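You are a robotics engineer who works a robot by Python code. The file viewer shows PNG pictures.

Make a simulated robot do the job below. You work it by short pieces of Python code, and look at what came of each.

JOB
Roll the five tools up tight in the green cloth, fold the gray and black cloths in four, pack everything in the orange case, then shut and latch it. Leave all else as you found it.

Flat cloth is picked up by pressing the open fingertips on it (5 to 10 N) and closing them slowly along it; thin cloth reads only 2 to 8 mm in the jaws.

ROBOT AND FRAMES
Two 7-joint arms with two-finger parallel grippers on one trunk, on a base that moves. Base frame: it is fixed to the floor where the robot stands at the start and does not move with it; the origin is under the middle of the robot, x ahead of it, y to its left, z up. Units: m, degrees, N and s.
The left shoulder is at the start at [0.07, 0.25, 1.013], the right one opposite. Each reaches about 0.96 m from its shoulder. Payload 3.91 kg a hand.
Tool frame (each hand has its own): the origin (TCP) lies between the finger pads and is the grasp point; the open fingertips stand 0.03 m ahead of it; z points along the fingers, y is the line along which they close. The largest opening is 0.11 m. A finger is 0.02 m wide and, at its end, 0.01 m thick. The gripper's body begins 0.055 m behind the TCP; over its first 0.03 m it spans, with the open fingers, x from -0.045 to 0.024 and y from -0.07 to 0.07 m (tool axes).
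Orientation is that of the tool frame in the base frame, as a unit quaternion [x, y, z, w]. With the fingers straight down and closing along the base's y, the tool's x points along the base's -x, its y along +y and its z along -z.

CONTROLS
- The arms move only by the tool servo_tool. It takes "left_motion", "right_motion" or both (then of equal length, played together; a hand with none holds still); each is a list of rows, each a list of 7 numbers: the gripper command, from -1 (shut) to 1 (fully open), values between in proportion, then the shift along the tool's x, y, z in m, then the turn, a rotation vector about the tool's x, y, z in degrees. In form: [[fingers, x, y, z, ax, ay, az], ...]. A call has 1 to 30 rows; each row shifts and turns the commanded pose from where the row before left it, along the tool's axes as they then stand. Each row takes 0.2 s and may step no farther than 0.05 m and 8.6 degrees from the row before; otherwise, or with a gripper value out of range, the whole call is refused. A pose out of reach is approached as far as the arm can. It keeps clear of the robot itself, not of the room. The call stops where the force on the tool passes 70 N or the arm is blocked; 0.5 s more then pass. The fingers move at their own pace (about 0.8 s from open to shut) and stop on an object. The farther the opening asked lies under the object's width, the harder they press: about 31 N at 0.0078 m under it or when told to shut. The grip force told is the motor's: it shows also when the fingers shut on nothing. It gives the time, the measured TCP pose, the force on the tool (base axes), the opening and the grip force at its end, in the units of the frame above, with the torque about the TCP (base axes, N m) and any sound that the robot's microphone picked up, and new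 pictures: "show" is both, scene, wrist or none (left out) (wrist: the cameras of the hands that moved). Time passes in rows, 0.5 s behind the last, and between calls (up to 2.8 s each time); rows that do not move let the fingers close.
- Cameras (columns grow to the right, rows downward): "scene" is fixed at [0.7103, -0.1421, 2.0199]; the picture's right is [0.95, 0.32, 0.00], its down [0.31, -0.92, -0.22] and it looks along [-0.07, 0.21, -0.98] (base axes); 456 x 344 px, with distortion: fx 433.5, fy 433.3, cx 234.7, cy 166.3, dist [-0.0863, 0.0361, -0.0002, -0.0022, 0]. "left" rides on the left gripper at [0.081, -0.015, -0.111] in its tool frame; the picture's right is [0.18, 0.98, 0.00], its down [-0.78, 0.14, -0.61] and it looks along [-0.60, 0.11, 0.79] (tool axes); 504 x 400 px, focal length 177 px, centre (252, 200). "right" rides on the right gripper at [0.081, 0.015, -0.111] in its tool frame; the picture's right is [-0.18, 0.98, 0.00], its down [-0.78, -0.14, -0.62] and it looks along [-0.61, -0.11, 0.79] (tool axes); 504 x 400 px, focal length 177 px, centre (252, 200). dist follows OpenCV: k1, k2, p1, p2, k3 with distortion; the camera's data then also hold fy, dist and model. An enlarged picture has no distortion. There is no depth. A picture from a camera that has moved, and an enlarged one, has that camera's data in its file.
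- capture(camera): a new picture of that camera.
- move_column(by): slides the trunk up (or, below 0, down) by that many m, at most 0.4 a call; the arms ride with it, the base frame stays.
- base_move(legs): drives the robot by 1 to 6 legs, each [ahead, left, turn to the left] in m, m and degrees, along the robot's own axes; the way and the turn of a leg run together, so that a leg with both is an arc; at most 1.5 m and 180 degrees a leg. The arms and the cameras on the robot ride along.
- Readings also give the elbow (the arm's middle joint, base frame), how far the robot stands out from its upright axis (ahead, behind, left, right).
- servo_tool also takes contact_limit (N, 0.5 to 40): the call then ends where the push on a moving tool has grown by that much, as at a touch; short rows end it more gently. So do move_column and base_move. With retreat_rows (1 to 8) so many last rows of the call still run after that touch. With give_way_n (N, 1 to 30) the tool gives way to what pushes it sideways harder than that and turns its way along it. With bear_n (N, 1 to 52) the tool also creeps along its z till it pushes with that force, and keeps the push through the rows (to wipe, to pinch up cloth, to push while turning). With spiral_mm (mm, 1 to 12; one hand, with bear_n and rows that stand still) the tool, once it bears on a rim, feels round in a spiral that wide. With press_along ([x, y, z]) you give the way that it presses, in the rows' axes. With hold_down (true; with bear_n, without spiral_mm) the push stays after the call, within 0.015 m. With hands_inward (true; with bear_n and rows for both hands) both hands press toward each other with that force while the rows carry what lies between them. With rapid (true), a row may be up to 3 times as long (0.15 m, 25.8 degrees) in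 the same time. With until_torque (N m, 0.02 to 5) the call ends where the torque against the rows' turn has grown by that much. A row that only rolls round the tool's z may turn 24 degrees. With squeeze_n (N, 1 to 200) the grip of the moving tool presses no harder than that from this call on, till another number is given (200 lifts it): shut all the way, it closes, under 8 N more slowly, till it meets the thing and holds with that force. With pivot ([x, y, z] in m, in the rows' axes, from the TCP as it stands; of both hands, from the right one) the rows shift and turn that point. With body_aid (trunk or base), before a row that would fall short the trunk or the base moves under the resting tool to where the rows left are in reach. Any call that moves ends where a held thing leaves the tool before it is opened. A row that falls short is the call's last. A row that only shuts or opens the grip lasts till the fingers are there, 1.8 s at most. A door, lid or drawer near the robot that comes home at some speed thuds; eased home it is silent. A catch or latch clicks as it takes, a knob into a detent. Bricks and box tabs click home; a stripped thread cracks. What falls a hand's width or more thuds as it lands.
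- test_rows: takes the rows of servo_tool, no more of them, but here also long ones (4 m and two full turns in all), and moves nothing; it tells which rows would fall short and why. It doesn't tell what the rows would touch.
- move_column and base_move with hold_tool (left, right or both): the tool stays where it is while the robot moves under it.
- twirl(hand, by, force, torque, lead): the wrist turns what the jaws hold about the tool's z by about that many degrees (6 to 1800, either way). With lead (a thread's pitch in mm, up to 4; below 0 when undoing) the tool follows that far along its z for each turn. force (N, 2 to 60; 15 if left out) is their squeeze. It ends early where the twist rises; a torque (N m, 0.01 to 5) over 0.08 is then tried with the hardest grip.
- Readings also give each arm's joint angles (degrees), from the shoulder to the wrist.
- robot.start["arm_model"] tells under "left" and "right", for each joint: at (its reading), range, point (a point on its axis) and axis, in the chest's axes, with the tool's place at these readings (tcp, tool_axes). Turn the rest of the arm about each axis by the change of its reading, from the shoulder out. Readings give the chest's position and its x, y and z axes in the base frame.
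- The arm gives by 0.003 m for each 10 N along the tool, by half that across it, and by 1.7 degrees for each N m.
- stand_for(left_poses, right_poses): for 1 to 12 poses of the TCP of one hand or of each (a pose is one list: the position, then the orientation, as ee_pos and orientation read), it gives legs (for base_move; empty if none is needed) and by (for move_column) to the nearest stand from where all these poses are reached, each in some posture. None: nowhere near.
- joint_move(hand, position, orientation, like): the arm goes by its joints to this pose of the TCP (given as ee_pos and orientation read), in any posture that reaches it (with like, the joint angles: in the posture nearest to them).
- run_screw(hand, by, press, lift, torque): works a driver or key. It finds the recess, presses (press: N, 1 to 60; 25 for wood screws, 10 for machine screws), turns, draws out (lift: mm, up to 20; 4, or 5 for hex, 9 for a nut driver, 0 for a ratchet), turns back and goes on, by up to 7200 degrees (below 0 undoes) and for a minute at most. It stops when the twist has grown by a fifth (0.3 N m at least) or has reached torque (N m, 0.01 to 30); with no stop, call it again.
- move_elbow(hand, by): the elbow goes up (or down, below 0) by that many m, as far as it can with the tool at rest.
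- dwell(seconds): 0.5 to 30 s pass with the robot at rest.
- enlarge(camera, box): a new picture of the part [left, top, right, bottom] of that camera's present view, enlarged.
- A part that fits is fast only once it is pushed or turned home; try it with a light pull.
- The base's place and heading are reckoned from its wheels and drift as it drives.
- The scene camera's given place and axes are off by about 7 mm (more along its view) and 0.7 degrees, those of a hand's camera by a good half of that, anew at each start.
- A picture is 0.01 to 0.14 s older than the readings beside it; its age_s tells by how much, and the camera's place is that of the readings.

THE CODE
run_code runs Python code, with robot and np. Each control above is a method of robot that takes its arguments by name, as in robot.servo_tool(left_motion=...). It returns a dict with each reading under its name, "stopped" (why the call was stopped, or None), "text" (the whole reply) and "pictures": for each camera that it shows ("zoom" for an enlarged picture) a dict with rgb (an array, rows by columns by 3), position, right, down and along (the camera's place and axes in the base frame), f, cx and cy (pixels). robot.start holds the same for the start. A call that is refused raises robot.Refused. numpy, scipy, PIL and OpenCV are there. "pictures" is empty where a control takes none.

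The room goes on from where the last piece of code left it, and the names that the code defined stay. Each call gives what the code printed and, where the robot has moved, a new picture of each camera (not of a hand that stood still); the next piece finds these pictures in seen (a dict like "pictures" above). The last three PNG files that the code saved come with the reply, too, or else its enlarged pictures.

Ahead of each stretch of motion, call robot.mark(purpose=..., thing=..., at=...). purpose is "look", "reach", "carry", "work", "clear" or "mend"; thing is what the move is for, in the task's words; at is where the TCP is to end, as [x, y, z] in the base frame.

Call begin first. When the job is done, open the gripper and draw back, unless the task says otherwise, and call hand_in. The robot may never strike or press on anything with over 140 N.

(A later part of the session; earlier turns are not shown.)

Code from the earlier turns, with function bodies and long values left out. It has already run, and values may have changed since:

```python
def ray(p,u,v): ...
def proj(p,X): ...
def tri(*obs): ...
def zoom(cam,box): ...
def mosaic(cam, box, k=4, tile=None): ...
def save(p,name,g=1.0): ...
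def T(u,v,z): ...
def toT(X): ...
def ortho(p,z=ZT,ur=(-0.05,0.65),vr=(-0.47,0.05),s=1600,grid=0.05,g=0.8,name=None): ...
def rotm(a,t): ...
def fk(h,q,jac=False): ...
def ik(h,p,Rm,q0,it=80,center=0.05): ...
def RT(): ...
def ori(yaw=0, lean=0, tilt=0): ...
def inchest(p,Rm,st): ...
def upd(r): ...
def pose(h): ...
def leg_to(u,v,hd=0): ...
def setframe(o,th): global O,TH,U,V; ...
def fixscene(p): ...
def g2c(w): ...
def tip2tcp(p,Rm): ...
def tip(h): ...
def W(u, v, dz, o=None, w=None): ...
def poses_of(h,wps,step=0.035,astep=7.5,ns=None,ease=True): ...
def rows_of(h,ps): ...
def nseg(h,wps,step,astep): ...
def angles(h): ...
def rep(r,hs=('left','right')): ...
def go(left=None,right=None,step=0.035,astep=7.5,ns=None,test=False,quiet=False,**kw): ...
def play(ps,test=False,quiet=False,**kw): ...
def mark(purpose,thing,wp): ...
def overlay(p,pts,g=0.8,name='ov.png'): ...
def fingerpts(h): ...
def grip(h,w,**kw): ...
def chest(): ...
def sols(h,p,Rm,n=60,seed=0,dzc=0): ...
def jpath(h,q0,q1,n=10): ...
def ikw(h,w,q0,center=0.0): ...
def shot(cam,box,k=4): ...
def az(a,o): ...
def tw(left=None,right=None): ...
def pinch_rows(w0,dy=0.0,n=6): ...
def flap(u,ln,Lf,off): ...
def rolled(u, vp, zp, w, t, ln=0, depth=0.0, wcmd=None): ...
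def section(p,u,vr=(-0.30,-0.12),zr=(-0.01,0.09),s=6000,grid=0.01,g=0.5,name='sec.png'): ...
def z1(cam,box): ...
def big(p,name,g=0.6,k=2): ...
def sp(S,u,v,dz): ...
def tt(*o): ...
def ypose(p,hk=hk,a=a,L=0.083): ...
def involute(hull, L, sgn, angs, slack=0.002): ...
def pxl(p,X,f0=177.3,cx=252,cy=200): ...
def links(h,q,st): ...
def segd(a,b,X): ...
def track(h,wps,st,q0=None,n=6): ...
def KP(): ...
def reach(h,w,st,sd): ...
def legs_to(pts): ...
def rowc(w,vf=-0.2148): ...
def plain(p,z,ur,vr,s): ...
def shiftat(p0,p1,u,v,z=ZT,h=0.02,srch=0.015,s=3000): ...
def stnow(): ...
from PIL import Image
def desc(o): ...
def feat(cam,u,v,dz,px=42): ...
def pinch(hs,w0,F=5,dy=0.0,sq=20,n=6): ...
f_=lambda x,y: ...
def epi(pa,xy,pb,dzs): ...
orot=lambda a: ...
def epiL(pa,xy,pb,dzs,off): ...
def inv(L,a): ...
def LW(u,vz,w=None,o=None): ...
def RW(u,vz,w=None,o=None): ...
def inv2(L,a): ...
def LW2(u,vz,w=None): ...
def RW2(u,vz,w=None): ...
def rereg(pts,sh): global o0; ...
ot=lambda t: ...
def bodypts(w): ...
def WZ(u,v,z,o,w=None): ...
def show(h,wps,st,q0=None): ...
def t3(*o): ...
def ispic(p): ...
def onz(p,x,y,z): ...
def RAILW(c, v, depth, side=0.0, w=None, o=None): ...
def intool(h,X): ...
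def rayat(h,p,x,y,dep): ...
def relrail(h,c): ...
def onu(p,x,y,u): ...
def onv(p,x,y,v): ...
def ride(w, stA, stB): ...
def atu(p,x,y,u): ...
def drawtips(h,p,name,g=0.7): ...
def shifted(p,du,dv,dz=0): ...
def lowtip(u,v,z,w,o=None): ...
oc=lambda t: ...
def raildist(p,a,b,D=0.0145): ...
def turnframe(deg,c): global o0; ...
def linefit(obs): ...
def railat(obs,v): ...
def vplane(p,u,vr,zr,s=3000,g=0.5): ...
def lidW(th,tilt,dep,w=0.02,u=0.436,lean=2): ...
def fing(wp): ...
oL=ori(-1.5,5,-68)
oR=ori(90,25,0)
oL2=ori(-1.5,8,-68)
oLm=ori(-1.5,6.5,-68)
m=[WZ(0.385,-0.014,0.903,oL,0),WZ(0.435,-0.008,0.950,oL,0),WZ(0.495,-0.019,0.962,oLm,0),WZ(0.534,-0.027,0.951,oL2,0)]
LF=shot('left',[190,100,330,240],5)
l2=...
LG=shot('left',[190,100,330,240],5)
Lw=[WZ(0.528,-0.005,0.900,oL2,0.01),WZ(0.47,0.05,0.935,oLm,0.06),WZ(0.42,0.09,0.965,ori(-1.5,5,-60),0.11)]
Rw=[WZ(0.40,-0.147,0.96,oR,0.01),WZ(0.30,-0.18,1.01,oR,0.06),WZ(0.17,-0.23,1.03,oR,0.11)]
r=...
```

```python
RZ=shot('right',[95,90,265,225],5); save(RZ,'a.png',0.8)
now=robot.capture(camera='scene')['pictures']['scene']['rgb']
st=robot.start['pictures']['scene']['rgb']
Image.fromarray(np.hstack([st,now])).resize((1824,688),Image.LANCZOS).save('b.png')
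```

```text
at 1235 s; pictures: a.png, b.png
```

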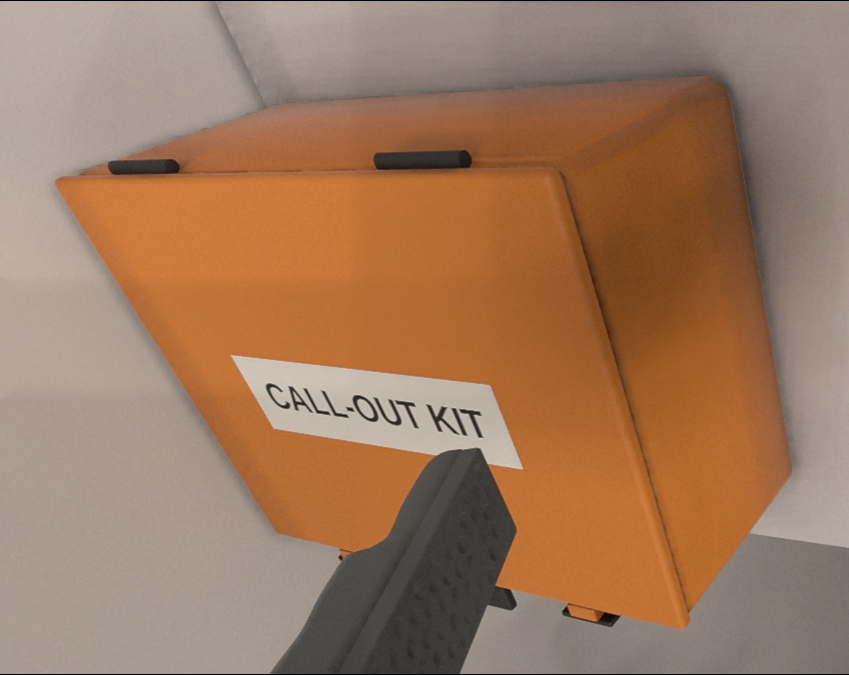

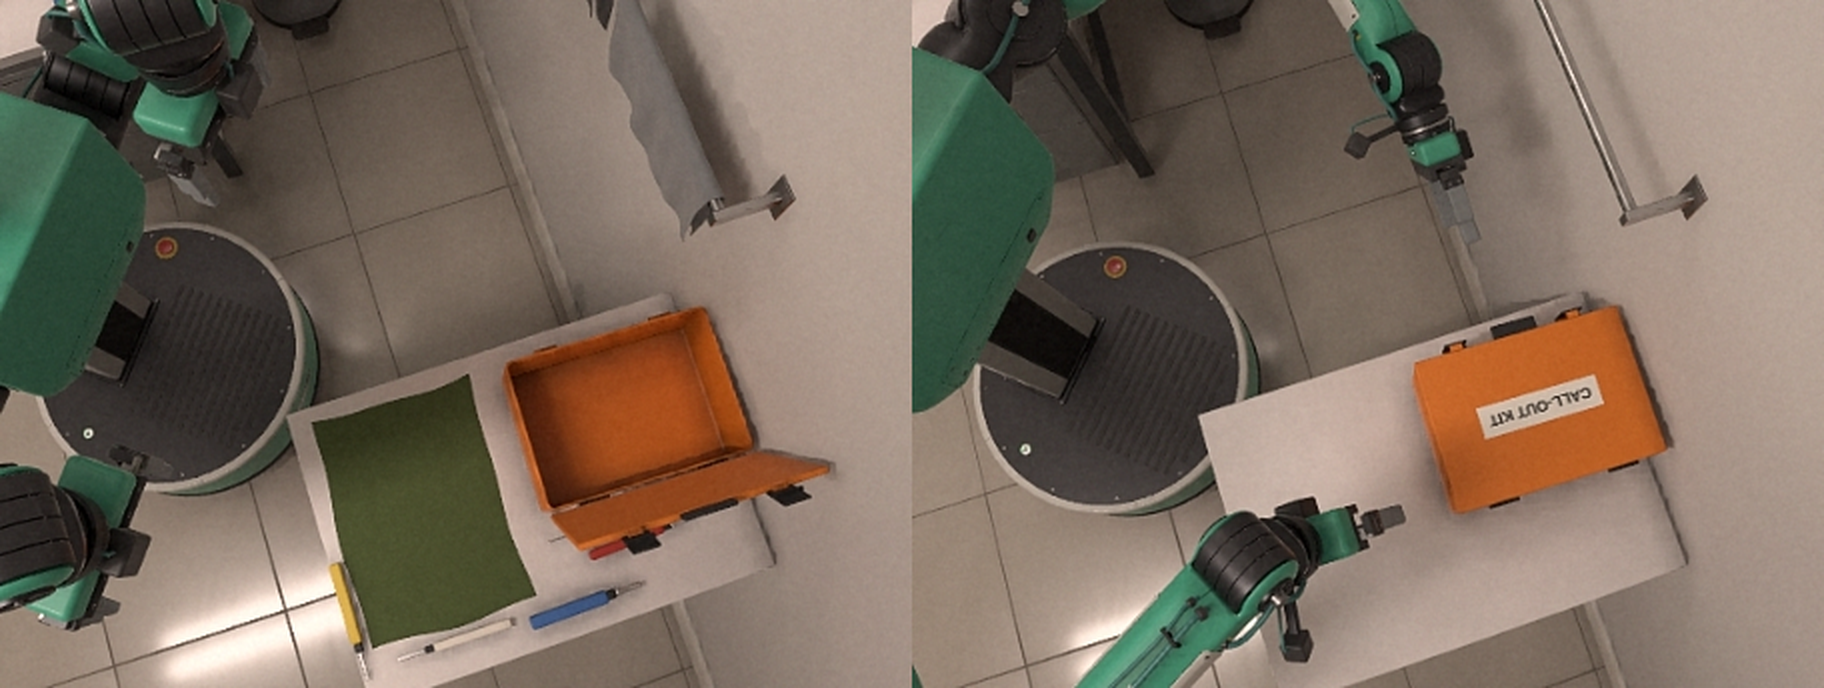

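Request:
hand_in()

```text
Handed in.
```

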